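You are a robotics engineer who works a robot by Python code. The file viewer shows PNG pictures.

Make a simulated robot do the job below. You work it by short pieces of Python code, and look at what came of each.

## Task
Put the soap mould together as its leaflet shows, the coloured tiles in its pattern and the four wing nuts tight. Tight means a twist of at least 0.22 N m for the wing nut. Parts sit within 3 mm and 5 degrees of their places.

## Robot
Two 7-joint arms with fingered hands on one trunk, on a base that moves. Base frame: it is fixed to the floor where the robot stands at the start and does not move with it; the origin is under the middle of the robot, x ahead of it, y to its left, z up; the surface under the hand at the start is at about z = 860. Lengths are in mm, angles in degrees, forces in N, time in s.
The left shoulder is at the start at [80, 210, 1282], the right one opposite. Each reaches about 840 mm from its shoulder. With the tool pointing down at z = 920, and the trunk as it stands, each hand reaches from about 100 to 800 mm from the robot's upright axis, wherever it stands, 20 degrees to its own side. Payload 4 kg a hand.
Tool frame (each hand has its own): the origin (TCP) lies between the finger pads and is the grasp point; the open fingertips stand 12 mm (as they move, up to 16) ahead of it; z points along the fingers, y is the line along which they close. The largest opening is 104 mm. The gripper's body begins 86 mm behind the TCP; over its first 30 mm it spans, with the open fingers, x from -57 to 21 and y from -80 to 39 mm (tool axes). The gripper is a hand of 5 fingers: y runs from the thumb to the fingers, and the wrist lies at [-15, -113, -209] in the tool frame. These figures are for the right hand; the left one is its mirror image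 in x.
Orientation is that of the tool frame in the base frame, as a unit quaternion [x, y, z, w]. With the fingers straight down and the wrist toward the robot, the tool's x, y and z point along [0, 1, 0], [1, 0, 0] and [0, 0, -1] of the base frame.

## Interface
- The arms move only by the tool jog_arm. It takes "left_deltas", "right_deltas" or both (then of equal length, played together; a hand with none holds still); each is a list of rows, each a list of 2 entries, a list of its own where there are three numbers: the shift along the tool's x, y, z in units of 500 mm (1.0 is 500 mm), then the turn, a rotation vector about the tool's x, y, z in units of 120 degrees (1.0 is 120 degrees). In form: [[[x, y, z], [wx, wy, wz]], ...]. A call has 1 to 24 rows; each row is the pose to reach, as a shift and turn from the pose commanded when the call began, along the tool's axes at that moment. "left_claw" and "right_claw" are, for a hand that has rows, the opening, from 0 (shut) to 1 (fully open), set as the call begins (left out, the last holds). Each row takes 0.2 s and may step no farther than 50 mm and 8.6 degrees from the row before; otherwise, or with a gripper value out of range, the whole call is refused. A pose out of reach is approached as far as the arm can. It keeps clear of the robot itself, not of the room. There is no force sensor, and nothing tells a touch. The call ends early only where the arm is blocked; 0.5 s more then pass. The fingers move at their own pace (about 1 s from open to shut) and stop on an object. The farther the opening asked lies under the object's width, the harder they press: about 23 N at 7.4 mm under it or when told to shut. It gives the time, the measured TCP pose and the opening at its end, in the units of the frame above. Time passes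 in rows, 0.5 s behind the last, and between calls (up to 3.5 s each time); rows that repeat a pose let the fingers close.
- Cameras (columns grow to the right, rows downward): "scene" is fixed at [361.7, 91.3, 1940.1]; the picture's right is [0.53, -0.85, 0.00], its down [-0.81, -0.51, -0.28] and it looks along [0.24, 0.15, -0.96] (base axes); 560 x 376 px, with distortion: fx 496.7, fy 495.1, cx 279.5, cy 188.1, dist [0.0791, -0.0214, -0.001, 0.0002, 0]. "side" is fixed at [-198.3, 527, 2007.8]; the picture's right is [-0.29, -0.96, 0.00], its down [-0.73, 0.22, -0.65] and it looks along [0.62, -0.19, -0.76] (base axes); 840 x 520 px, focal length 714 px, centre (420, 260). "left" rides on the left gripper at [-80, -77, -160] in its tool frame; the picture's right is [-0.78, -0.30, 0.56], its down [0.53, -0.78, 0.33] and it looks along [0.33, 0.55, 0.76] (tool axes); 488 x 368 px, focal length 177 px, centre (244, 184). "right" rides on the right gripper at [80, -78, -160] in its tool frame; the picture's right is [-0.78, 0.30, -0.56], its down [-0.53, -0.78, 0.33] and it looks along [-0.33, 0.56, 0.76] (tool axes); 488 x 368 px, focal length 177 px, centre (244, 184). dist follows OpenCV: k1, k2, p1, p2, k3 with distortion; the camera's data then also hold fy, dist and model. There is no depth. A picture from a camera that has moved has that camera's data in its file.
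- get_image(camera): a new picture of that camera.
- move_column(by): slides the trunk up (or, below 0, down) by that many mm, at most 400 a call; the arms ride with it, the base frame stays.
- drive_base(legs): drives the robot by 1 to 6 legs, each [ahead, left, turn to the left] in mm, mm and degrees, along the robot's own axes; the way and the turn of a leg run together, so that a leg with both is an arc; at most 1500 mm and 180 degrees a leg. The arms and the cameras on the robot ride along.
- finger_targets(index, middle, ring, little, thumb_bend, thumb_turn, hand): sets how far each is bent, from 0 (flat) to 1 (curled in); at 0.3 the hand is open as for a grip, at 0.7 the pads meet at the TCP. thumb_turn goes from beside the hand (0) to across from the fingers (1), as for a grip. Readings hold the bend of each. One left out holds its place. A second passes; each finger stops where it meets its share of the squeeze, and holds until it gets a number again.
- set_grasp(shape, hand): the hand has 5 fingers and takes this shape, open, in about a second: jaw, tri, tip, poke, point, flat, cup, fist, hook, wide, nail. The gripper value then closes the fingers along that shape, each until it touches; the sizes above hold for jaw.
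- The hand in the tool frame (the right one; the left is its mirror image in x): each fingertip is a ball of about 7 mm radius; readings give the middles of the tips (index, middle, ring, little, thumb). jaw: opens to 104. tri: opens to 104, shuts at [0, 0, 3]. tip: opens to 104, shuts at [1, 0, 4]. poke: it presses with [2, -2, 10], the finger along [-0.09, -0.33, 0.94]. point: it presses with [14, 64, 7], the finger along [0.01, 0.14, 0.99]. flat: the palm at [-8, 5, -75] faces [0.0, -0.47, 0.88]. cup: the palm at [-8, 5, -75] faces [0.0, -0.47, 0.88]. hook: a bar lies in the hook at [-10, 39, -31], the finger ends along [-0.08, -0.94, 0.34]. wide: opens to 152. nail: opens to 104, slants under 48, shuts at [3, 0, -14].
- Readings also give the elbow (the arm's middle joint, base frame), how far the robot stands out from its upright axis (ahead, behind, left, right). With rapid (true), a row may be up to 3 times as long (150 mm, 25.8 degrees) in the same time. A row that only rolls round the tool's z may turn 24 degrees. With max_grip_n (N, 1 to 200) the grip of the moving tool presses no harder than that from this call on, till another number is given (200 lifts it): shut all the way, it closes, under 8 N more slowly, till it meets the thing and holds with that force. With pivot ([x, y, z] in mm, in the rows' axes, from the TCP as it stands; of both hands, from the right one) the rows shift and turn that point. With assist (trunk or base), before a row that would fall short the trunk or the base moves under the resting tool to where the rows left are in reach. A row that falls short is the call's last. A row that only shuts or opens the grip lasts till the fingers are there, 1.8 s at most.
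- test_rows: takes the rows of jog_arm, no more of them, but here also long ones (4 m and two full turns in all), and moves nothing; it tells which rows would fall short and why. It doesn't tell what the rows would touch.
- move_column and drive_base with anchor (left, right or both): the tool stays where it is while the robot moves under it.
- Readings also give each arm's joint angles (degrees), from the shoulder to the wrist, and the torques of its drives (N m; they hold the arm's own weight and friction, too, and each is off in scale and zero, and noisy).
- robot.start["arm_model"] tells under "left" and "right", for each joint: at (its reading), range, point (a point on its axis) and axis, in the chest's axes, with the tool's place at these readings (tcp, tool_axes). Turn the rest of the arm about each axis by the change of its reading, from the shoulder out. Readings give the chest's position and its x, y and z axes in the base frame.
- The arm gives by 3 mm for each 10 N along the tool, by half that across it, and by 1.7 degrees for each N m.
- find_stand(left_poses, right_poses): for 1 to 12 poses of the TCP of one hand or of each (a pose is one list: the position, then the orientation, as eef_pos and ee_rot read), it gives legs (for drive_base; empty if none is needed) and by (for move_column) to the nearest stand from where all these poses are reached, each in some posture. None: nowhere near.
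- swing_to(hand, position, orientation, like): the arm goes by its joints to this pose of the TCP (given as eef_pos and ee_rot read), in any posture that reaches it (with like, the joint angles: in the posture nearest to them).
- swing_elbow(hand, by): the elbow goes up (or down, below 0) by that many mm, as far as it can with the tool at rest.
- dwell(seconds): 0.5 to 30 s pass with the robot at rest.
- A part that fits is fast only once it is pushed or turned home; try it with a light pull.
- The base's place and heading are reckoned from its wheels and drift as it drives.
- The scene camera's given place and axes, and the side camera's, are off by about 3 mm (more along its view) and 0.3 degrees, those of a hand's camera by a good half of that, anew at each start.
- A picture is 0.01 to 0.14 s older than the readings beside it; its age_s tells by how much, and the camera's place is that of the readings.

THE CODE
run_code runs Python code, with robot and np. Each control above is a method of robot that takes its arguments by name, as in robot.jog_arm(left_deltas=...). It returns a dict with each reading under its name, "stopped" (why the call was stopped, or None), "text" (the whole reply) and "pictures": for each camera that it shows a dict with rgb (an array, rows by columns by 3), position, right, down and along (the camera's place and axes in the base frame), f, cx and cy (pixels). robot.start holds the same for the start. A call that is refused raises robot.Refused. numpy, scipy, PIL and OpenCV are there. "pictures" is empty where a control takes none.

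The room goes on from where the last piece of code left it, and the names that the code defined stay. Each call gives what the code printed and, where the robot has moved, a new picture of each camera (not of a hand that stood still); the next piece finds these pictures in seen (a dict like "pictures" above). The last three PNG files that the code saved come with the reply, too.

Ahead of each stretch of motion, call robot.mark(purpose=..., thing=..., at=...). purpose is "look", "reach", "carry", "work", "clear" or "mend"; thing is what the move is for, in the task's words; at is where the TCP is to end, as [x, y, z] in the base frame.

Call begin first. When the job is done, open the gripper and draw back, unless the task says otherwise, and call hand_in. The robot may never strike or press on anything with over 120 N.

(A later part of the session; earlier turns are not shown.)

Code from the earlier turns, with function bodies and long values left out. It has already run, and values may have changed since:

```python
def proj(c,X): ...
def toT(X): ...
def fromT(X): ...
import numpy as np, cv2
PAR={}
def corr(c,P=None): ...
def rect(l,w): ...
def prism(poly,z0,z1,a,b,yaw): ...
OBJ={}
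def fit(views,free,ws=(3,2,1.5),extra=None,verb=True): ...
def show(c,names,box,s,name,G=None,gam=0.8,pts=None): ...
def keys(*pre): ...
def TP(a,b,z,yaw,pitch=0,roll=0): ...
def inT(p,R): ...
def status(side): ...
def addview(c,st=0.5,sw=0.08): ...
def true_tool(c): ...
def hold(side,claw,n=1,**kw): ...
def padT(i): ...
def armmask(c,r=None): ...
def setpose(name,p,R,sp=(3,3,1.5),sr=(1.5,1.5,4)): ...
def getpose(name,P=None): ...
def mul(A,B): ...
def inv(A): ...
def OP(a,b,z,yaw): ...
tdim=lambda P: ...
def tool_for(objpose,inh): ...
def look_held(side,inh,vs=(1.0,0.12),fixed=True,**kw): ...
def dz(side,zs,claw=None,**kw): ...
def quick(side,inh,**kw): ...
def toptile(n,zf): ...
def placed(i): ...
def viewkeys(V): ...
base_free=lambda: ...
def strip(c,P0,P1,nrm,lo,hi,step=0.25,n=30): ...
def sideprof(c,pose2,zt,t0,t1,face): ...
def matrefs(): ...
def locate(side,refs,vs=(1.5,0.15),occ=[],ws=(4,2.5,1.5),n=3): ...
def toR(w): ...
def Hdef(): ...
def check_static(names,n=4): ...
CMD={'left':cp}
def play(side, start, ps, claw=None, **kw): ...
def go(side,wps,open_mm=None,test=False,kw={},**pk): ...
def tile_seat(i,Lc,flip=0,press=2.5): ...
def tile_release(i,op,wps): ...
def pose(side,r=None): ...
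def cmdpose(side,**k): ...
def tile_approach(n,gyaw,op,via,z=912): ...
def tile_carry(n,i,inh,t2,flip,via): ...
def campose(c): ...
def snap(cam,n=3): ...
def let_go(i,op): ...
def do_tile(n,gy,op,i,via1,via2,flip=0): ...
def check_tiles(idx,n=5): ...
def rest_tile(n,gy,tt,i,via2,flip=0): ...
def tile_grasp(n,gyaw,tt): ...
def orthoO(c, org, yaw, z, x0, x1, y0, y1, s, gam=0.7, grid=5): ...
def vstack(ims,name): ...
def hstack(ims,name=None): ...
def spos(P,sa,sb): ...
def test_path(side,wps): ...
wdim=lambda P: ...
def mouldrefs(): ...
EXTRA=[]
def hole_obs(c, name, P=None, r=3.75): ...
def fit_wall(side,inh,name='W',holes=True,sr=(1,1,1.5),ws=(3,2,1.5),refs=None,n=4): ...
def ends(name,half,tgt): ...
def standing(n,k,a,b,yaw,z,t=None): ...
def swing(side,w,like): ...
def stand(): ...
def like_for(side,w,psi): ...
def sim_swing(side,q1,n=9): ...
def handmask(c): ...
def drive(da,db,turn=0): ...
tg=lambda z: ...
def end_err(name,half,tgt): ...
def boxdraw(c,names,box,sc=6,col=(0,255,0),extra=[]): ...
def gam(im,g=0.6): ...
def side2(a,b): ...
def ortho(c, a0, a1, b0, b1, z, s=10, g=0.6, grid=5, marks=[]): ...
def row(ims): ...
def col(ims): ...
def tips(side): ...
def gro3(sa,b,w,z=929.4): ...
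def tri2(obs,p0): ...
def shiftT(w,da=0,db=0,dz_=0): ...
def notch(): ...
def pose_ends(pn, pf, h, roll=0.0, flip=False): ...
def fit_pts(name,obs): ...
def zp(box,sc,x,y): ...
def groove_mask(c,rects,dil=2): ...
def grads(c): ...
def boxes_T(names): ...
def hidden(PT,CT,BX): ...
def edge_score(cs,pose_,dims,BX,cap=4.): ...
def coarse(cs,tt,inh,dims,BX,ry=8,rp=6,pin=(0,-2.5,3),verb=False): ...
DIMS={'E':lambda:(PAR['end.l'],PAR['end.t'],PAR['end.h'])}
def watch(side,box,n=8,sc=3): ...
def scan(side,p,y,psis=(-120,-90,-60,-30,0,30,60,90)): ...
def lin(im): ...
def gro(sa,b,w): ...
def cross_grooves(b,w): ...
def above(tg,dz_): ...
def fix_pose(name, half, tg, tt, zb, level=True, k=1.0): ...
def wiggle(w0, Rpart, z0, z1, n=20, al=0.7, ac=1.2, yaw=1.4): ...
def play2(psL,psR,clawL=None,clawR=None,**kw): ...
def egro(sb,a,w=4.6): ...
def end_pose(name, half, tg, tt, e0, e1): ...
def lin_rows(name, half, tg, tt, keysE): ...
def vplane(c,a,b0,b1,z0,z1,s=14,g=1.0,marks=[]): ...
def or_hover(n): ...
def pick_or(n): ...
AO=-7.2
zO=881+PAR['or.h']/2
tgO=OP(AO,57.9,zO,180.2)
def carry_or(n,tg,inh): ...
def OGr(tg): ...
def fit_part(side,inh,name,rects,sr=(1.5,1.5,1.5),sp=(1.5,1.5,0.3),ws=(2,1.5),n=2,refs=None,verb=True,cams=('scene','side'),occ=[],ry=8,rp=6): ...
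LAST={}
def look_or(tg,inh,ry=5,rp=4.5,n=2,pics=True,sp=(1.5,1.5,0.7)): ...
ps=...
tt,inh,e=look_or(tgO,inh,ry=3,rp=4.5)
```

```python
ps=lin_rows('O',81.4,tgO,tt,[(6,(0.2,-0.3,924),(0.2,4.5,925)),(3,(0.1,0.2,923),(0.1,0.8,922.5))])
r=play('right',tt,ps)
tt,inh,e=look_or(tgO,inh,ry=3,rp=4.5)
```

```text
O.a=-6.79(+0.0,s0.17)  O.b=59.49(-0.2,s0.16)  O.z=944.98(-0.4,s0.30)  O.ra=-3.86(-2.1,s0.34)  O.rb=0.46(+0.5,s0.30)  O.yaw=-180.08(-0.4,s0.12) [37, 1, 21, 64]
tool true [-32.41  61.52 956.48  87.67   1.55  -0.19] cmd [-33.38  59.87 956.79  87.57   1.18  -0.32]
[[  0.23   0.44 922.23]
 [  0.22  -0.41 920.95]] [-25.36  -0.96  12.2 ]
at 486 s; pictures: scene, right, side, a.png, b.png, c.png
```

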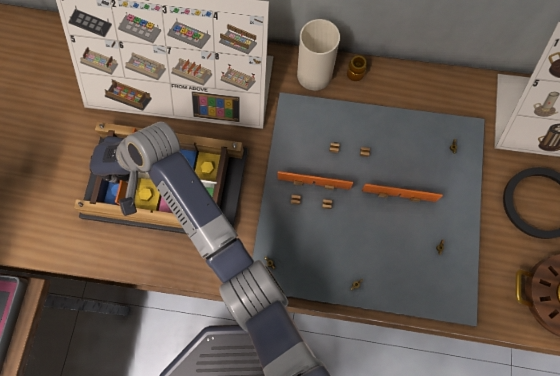

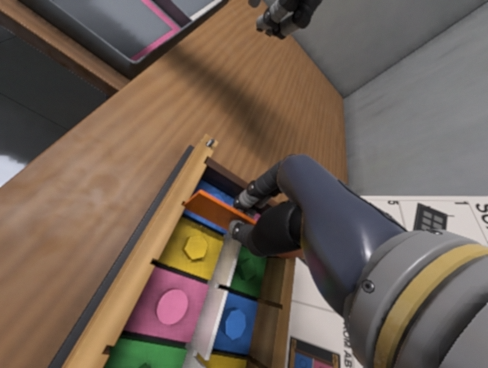

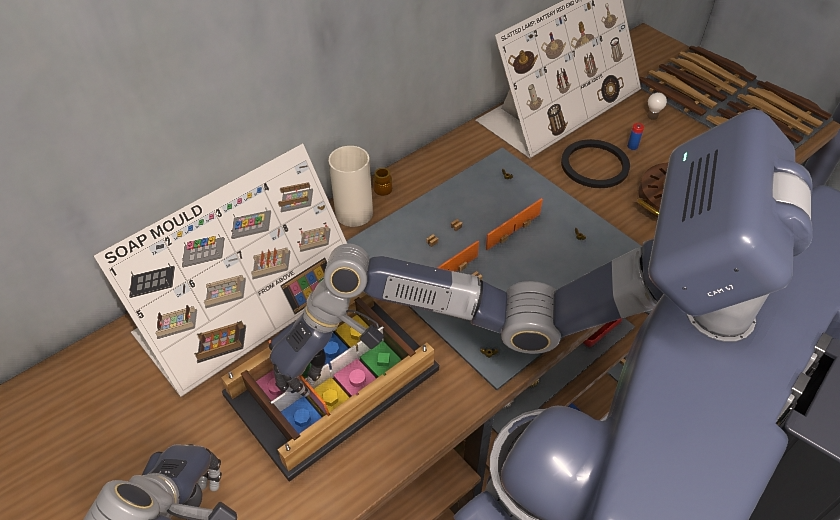

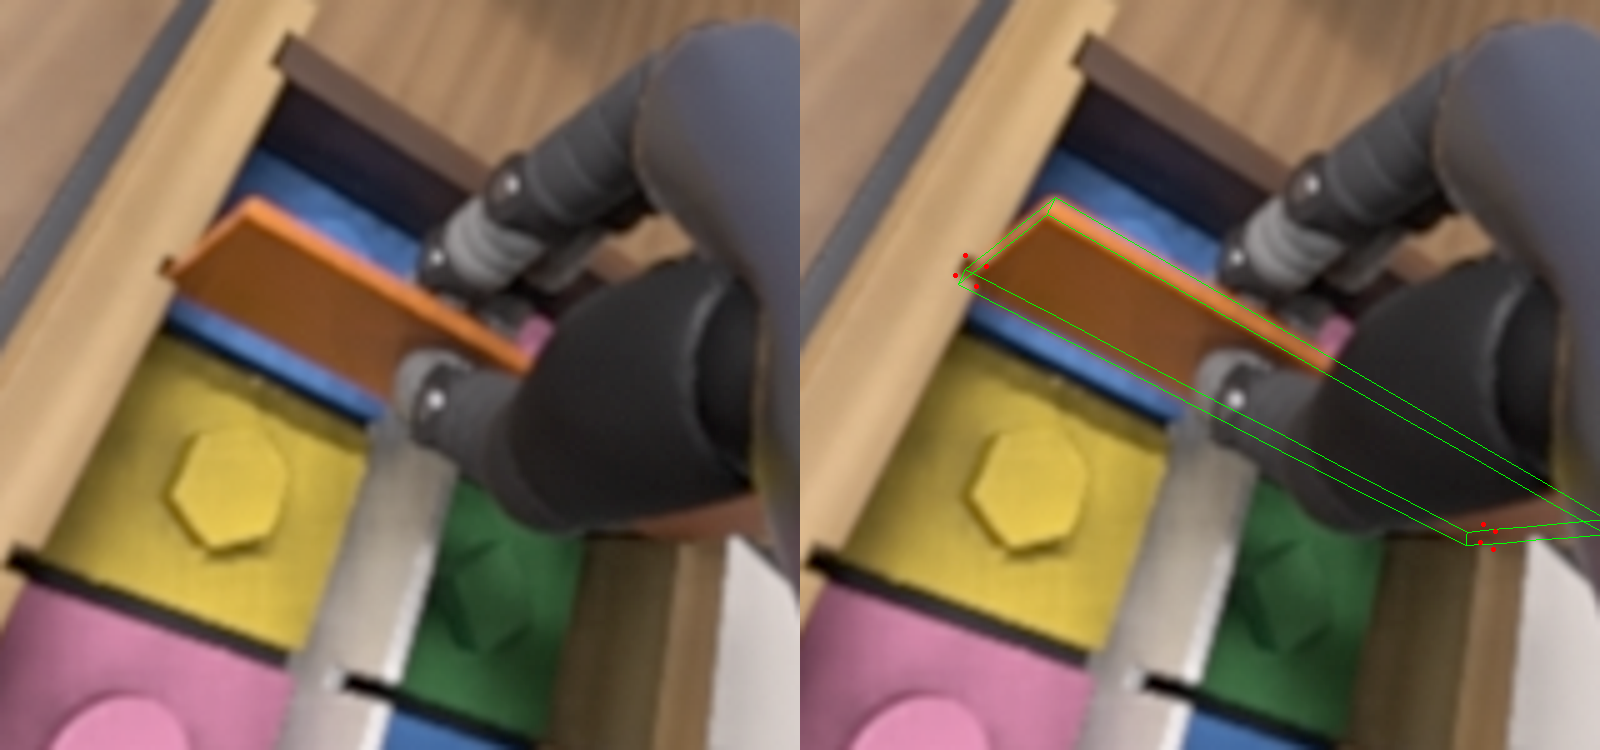

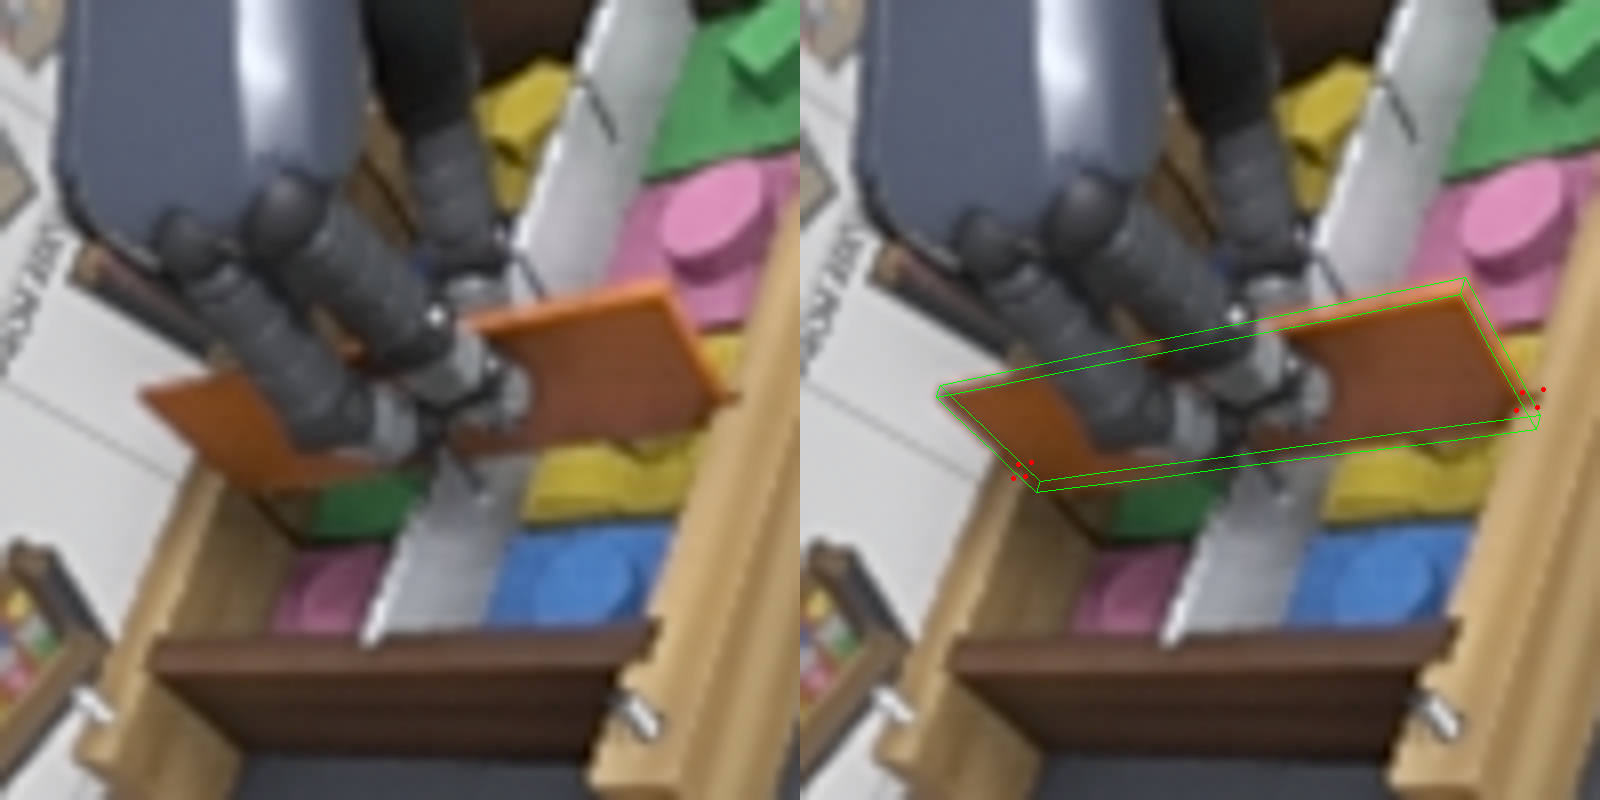

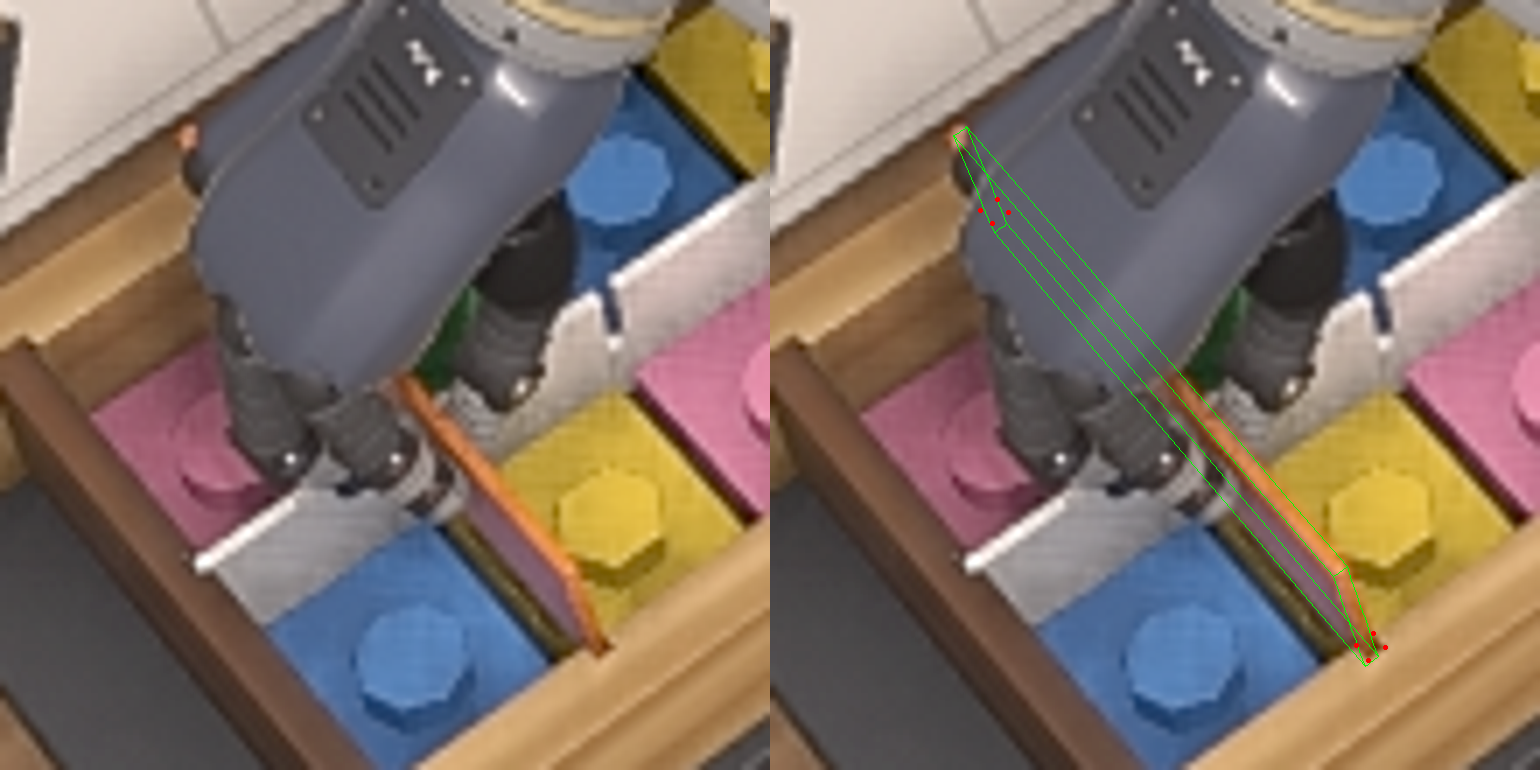

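```python
def through(tg,tt,e):
    # pin offset across the groove that comes from the lean
    p,R=getpose('O');top=toT(p+R@[25,0,8])[1]-toT(tg[0]+tg[1]@[25,0,0])[1];db=-top;print('pin off',top)
    f=lambda da,z:((da,e[0,1]+db,z),(da,e[1,1]+db,z))
    ps=lin_rows('O',81.4,tg,tt,[(5,*f(0,907.5)),(2,*f(0.9,905.2)),(4,*f(-1.0,903.2)),(2,*f(0.3,902)),(1,*f(0,900.5))])
    return play('right',tt,ps)
r=through(tgO,tt,e)
tt,inh,e=look_or(tgO,inh,ry=2,rp=6)
```

```text
pin off 2.2607647467399943
O.a=-7.48(+0.2,s0.26)  O.b=58.39(+1.1,s0.23)  O.z=924.25(-1.3,s0.35)  O.ra=-1.30(+2.6,s0.40)  O.rb=1.09(+1.1,s0.36)  O.yaw=180.17(+0.3,s0.19) [21, 2, 17, 43]
tool true [-33.42  59.31 936.84  87.61   2.    -0.17] cmd [-33.88  57.61 935.5   87.56   1.63  -0.32]
[[ -0.71   0.01 902.36]
 [ -0.74  -0.1  899.26]] [-25.5    0.18  13.5 ]
at 489 s; pictures: scene, right, side, a.png, b.png, c.png
```

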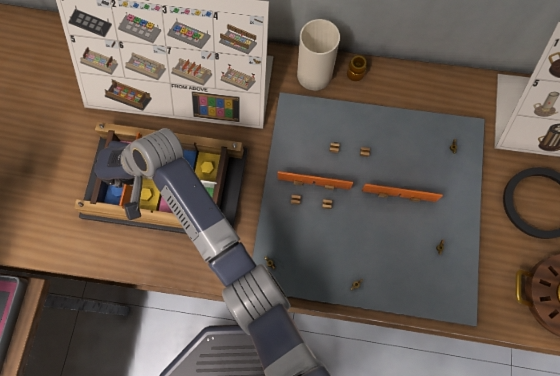

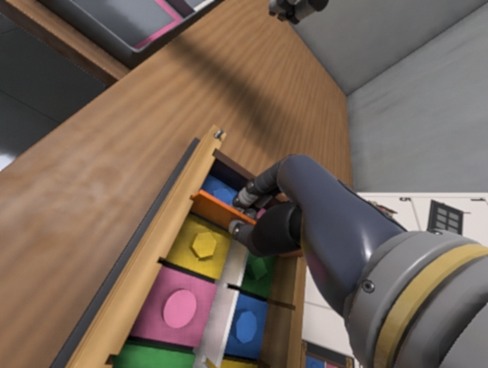

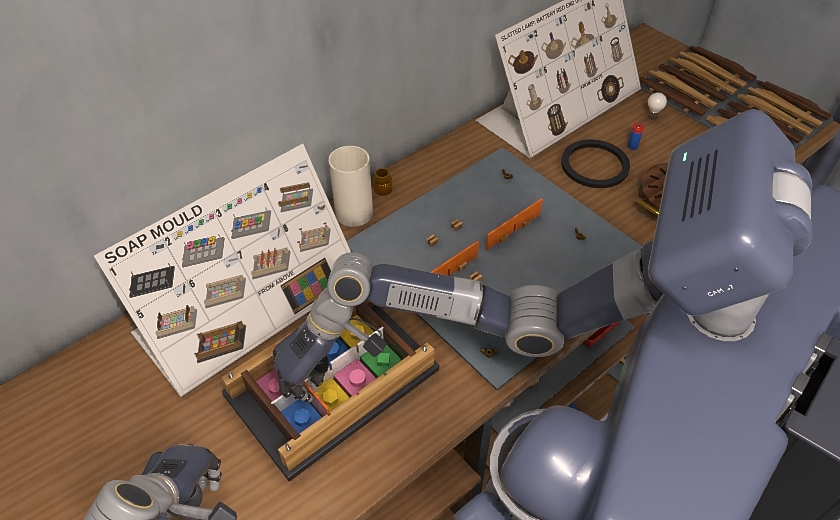

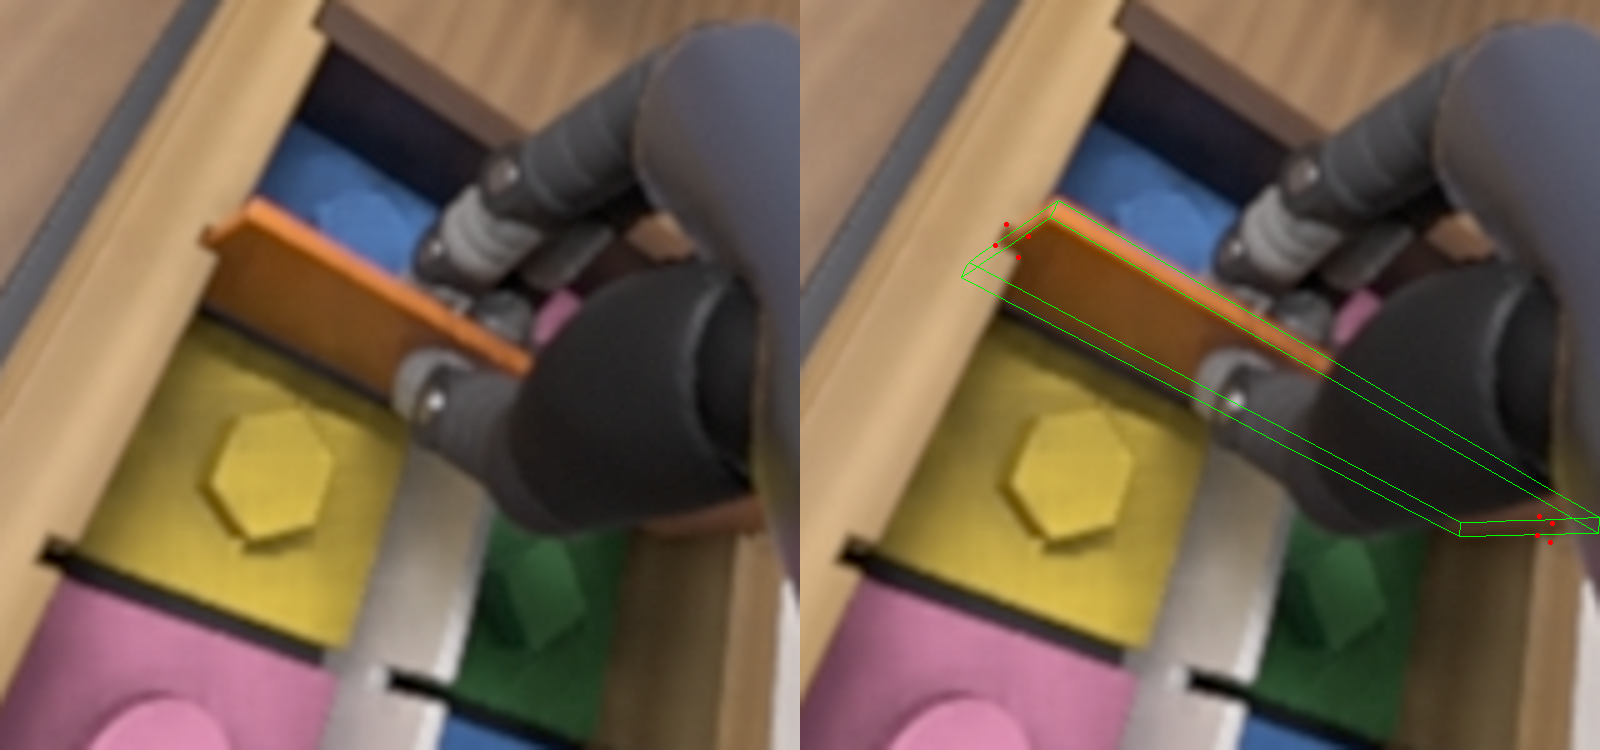

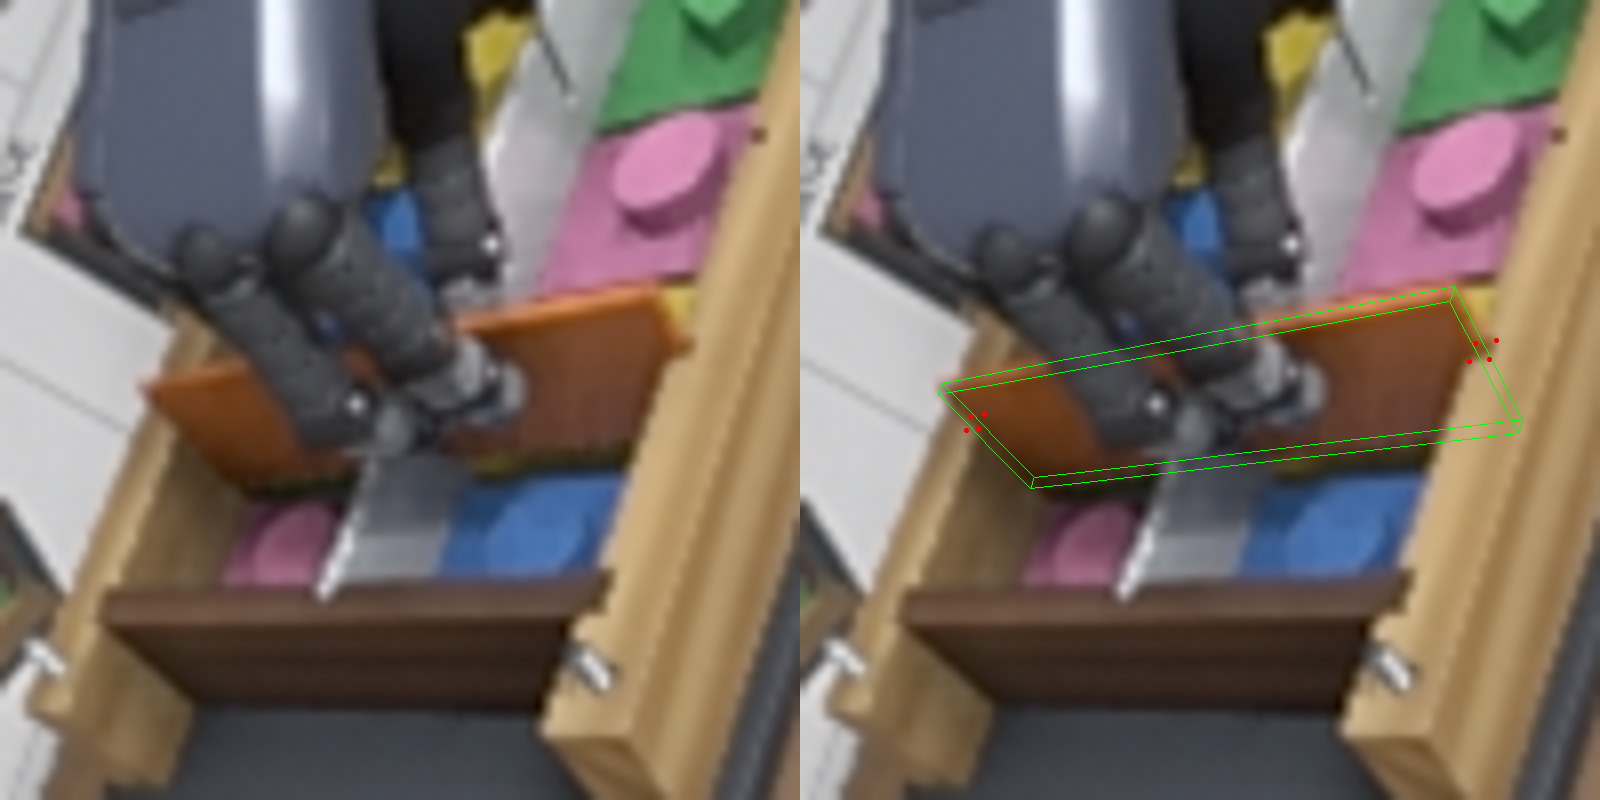

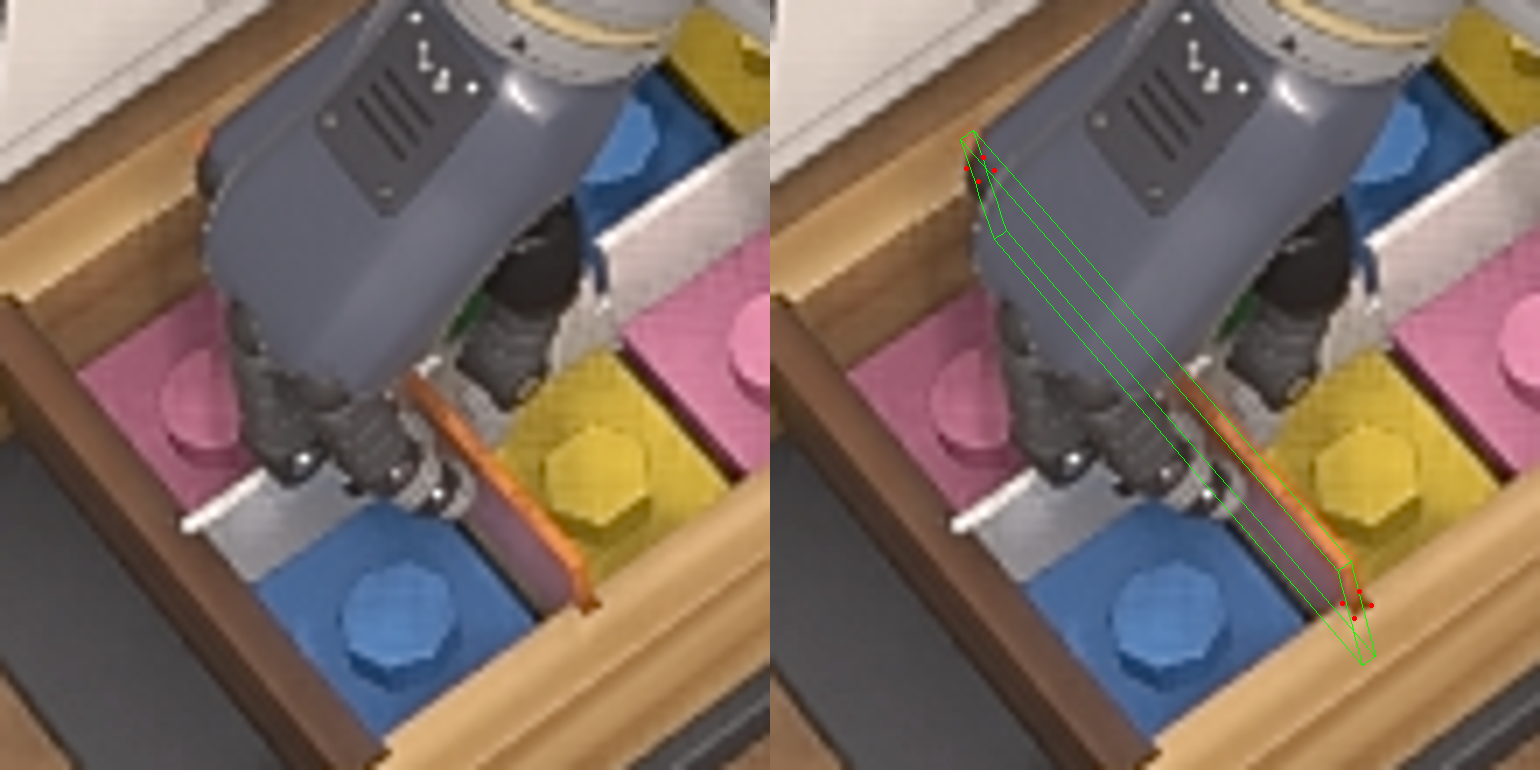

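```python
def home_or(tg,tt,e):
    p,R=getpose('O');top=toT(p+R@[25,0,8])[1]-toT(tg[0]+tg[1]@[25,0,0])[1];db=-top*0.7
    f=lambda z:((-0.2,e[0,1]+db,z),(-0.2,e[1,1]+db,z))
    return play('right',tt,lin_rows('O',81.4,tg,tt,[(3,*f(893.5)),(2,*f(890.5)),(4,*f(879.3))]))
def flush_pics(b):
    Lc=snap('right',4);handmask(Lc);addview(Lc,1.5,0.15);refs=mouldrefs();fit([(Lc,refs,refs+['O'])],keys(Lc['vid']+'.'),ws=(4,2.5,1.5));print('tool',inT(*true_tool(Lc)))
    l=snap('left',4);handmask(l);addview(l,1.5,0.15);armmask(l);fit([(l,refs,refs+['O'])],keys(l['vid']+'.'),ws=(4,2.5,1.5));d=snap('side',4)
    standing('tmp','or',AO,b,180.2,881);OBJ['tmp']['f']=lambda P:prism(rect(P['or.l'],P['or.t']),893.,928.6,AO,b,180.2)
    a,b_=boxdraw(Lc,['tmp'],(180,160,300,280),6);side2(gam(a,.8),gam(b_,.8)).save('a.png')
    for c_,m,f in((l,45,'b.png'),(d,50,'c.png')):
        u=proj(corr(c_,PAR),fromT(np.array([AO,b,920.])))[0].astype(int);a,b_=boxdraw(c_,['tmp'],(u[0]-m,u[1]-m,u[0]+m,u[1]+m),int(400/m));side2(gam(a,.8),gam(b_,.8)).save(f)
r=home_or(tgO,tt,e);status('right');setpose('O',*tgO,sp=(1,1,1),sr=(1,1,1));flush_pics(57.9)
```

```text
t=491.2 right T [-33.43  57.83 914.2   87.47   2.4   -0.32] w 0.0 q [-28.9, 49.4, -5.9, 47.4, 29.5, -68.9, -48.5] elbowT [-247. -265. 1070.] stopped None
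median px 0.193 n 352 [('right', 352)]
tool [-33.71  58.33 915.74  87.48   2.83  -0.1 ]
median px 0.09 n 322 [('left', 322)]
at 491 s; pictures: scene, right, side, a.png, b.png, c.png
```

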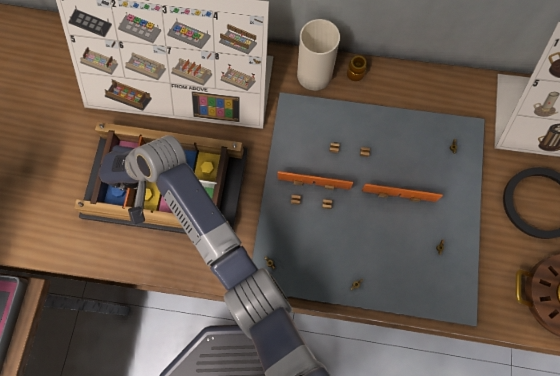

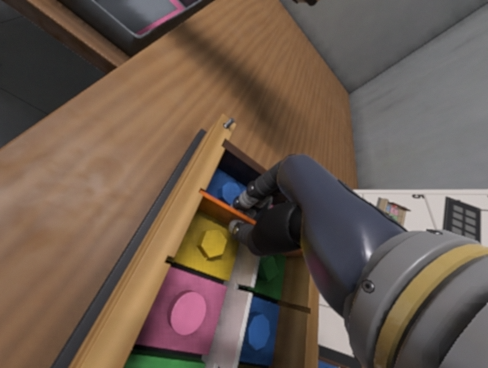

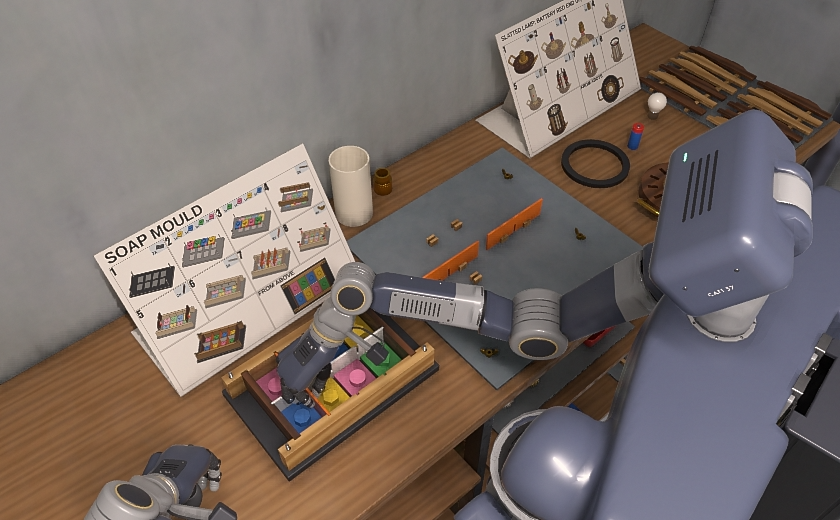

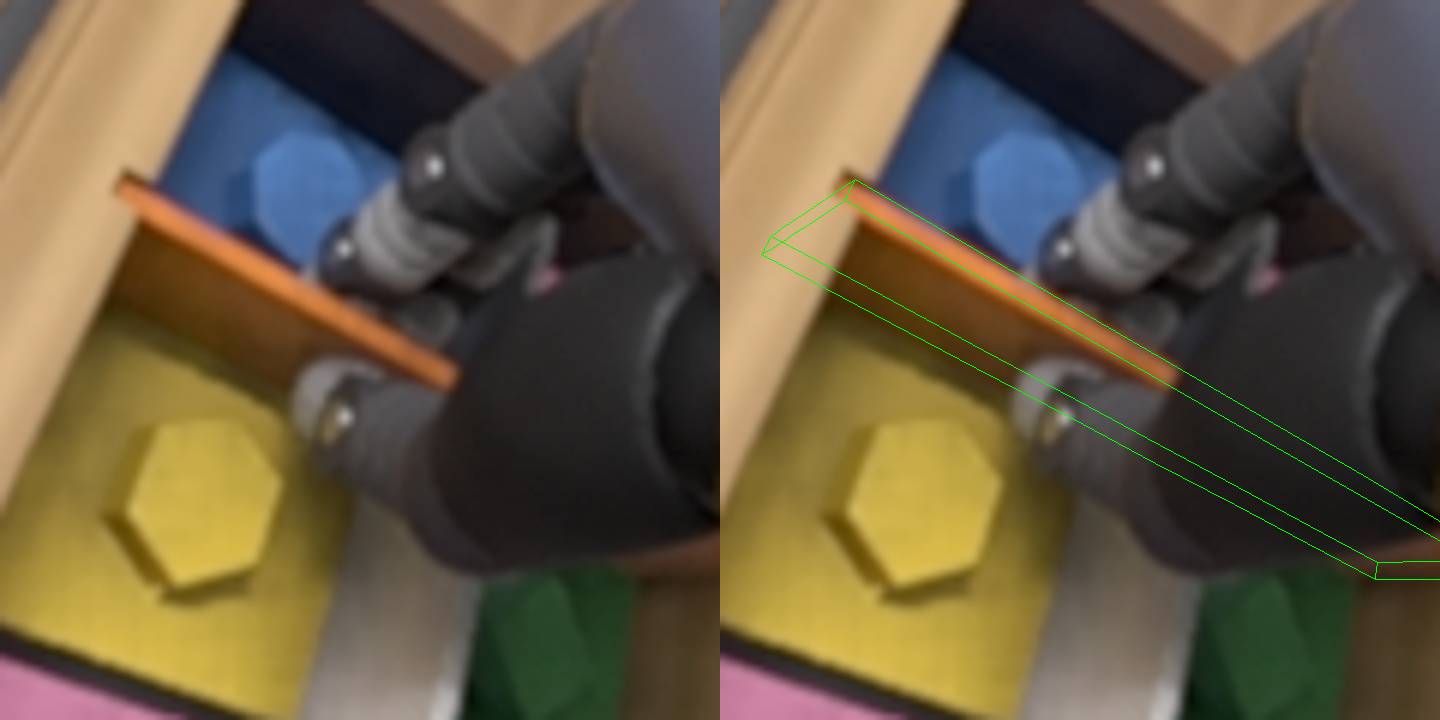

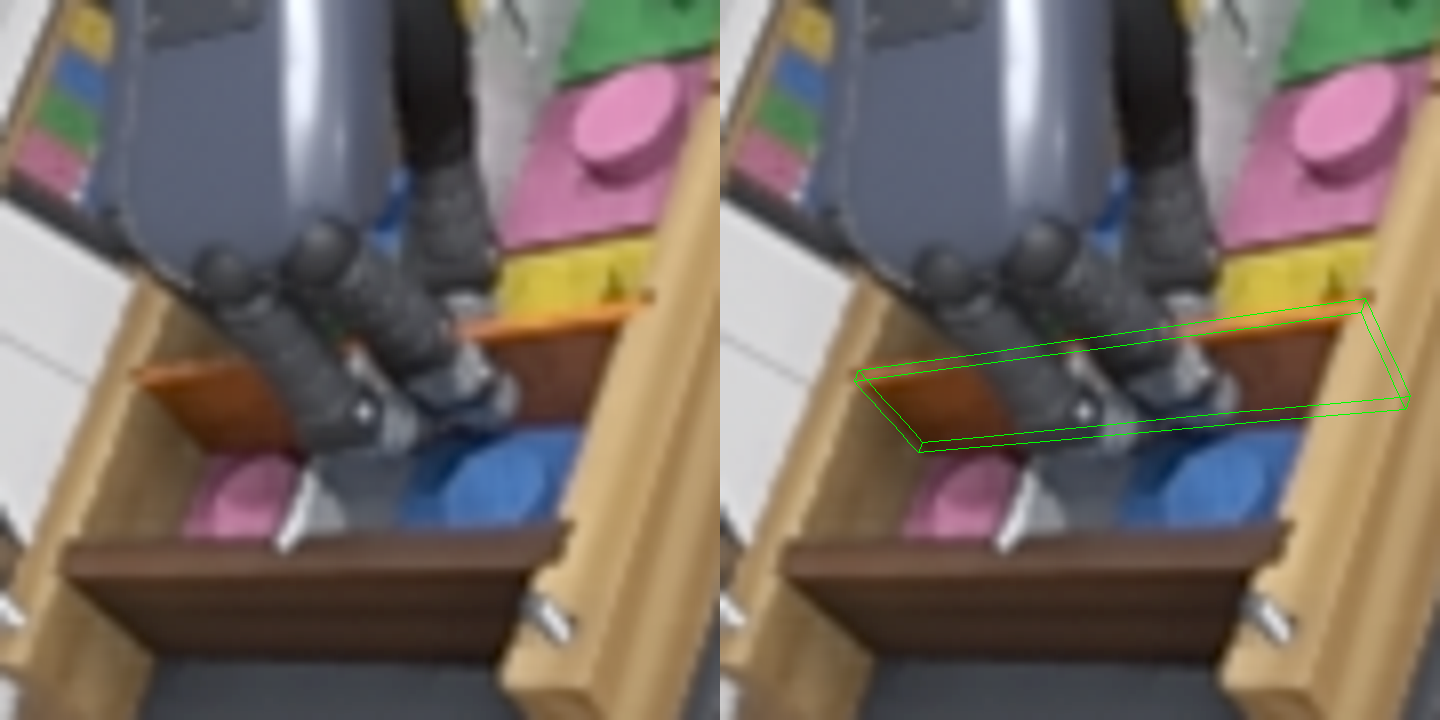

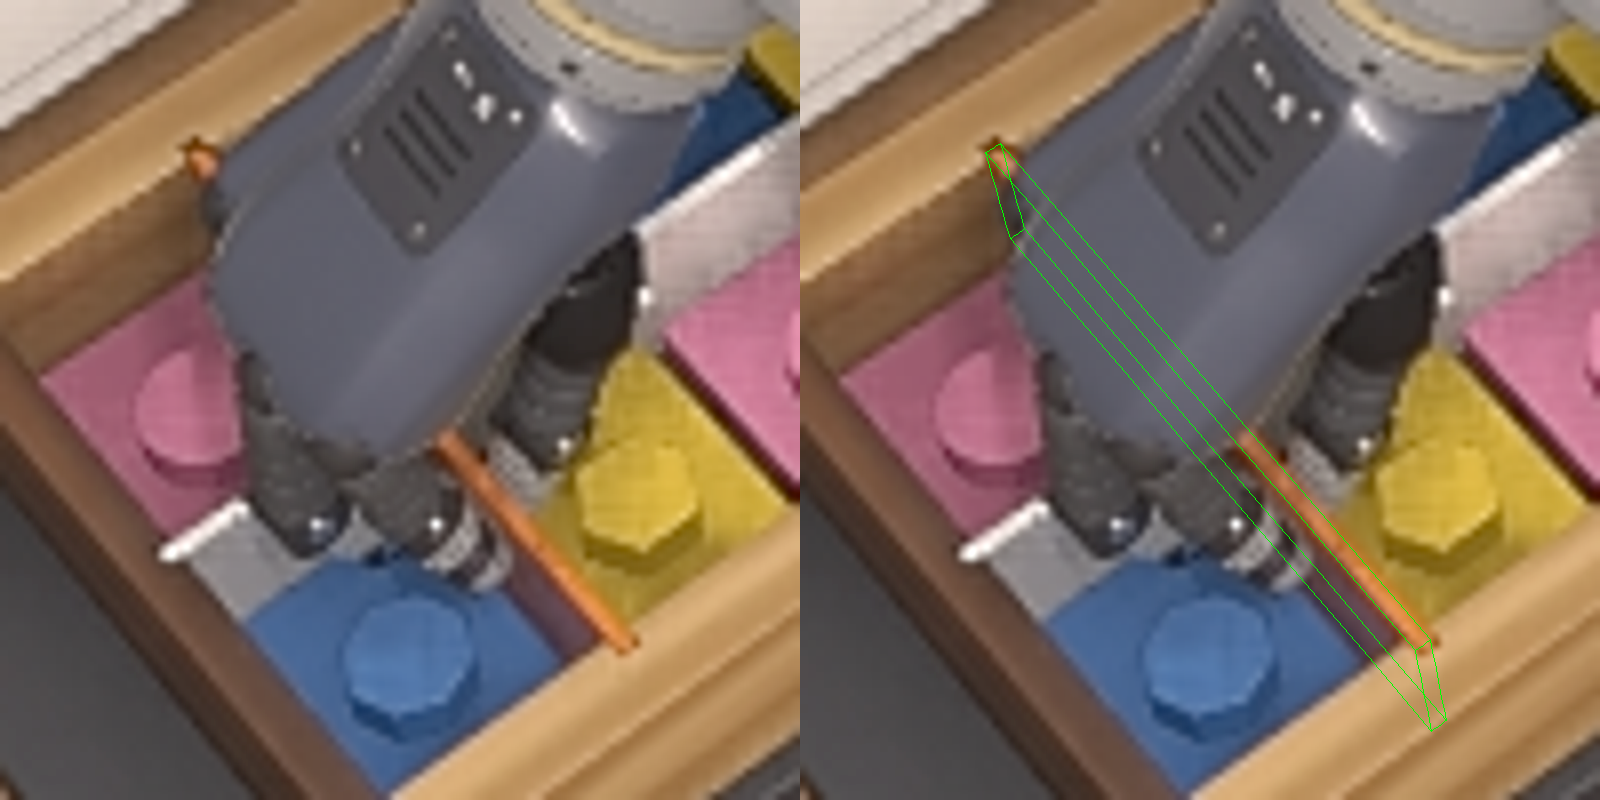

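```python
def reg_or(name,b):
    standing(name,'or',AO,b,180.2,881);OBJ[name]['f']=lambda P:prism(rect(P['or.l'],P['or.t']),893.,928.6,P[name+'.a'],P[name+'.b'],P[name+'.yaw']);EXTRA.append(name)
def next_or(n):
    wh_=or_hover(n);p_=inT(*wh_)
    wps=[shiftT(CMD['right'],0,0,62),TP(p_[0],p_[1],980,0),wh_]
    r=go('right',wps,test=True);assert 'every row' in r['text']
    robot.mark(purpose='clear',thing='orange cross divider',at=[float(x) for x in wps[0][0]])
    hold('right',14)
    robot.mark(purpose='reach',thing='orange cross divider',at=[float(x) for x in shiftT(wh_,0,0,-31)[0]])
    r=go('right',wps,v0=8);print(r['right_fingertips'])
reg_or('O1',57.9)
next_or('or1')
s=snap('scene',4);a,b=boxdraw(s,['O1'],(70,115,250,245),4);side2(gam(a,.9),gam(b,.9)).save('a.png')
inh=pick_or('or1')
```

```text
16 rows: every row is in reach
t=496.3 right T [  40.89 -304.67  937.3    -0.09    0.19   -0.29] w 14.8 q [-10.3, 21.7, 10.0, 95.1, -9.7, -79.6, 8.2] elbowT [-330. -362.  996.] stopped None
[[9.8, 14.7, 3.7], [-8.5, 14.0, 4.3], [-25.0, -6.9, -55.6], [-35.5, -8.8, -62.8], [-0.4, -15.0, 3.0]]
median px 0.163 n 124 [('right', 124)]
true [  40.23 -303.24  937.53    0.15    0.29   -0.14] true-read [-0.08  2.01 -0.45  0.2   0.2  -0.03] sd [0.4  0.44 0.28]
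t=497.7 right T [  41.56 -306.38  905.      0.01   -0.03    0.25] w 14.8 q [-9.9, 18.9, 10.3, 91.9, -8.8, -73.8, 8.6] elbowT [-342. -369.  990.] stopped None
median px 0.16 n 128 [('right', 128)]
true [  40.64 -305.36  905.5     0.19    0.12    0.01] true-read [ 0.3   0.52 -1.65  0.19  0.2  -0.17] sd [0.32 0.4  0.25]
[ 0.63 -0.31  0.    0.19  0.12  0.01]
t=498.8 right T [  41.7  -306.33  905.2     0.01    0.03    0.16] w 2.2 q [-9.9, 18.9, 10.3, 91.9, -8.8, -73.8, 8.6] elbowT [-342. -369.  990.] stopped None
[[9.8, 7.2, 3.6], [-8.2, 6.2, 3.9], [-24.5, -7.0, -57.5], [-36.5, -7.9, -63.9], [-0.5, -8.9, 3.2]] [0.7, 0.7, 0.96, 0.97, 0.68, 1.0]
[-24.68  -0.74  11.96]
at 499 s; pictures: scene, right, side, a.png
```

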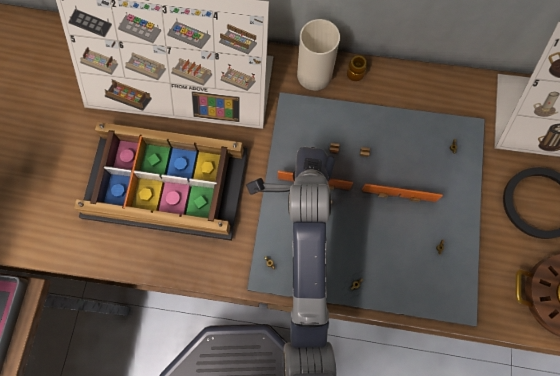

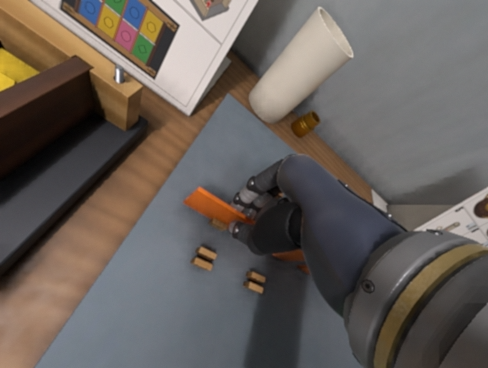

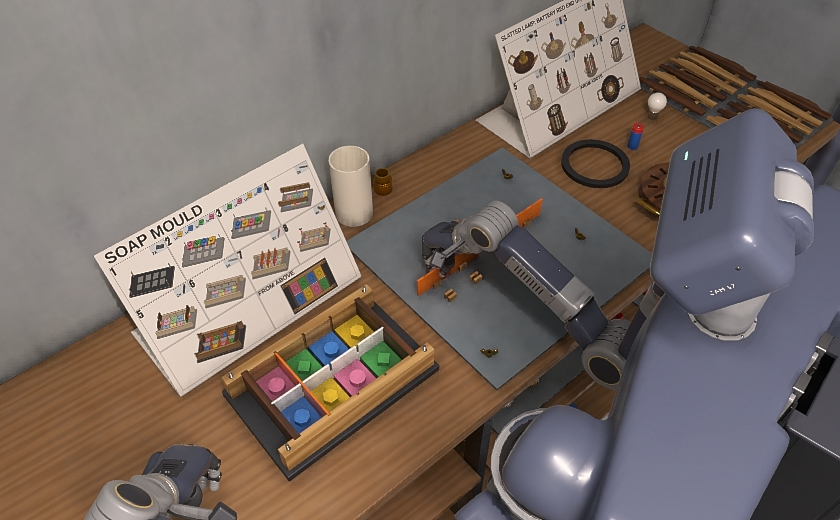

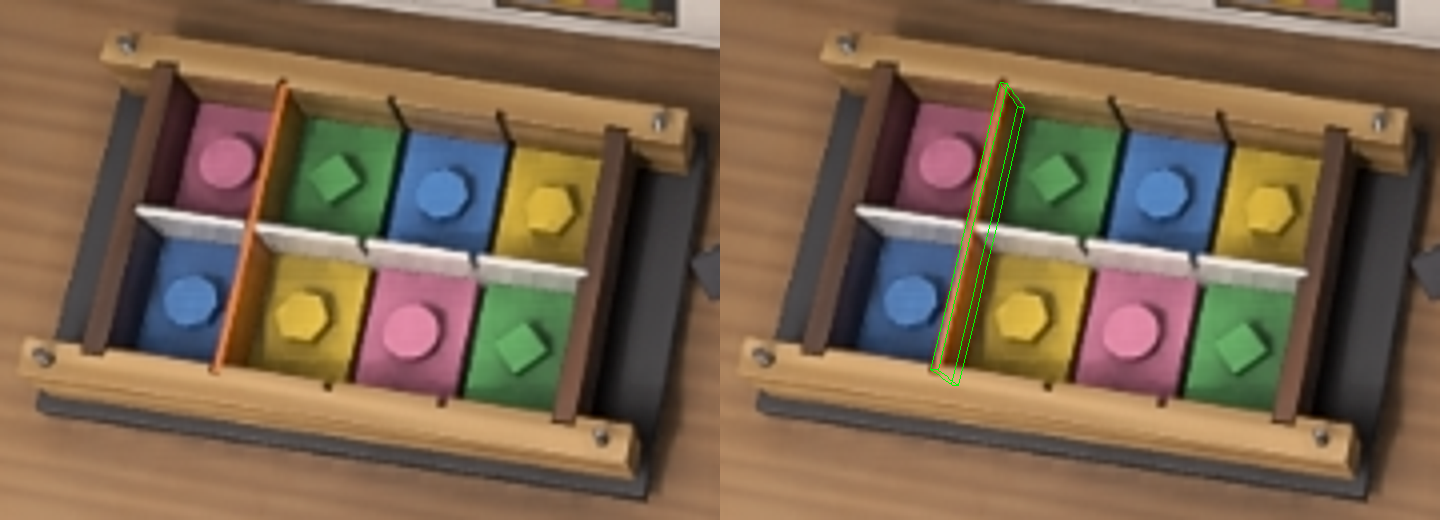

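```python
import inspect
tgO=OP(AO,-2.25,zO,180.2)
inh=carry_or('or1',tgO,inh)
tt,inh,e=look_or(tgO,inh,ry=8,rp=6)
```

```text
17 rows: every row is in reach
t=503.0 right T [-31.48   0.61 973.3   90.27   0.22  -0.05] w 0.0 q [-22.9, 48.3, -4.4, 61.0, 32.4, -85.4, -49.8] elbowT [-238. -285. 1067.] stopped None
[[8.4, 5.8, 3.6], [-9.3, 6.3, 4.5], [-25.2, -4.5, -65.0], [-37.0, -6.0, -70.0], [-0.5, -8.9, 3.2]]
O.a=-8.03(-1.5,s0.14)  O.b=-0.06(+0.7,s0.13)  O.z=962.08(-0.9,s0.23)  O.ra=-2.13(-2.0,s0.31)  O.rb=0.34(+0.4,s0.22)  O.yaw=179.61(-0.5,s0.09) [49, 9, 30, 74]
tool true [-31.24   1.13 974.92  90.32   0.08  -0.05] cmd [-31.9   -0.44 973.81  90.39  -0.01   0.12]
[[ -0.96   2.17 939.11]
 [ -0.97   0.48 938.19]] [-23.19  -1.31  12.88]
at 503 s; pictures: scene, right, side, a.png, b.png, c.png
```

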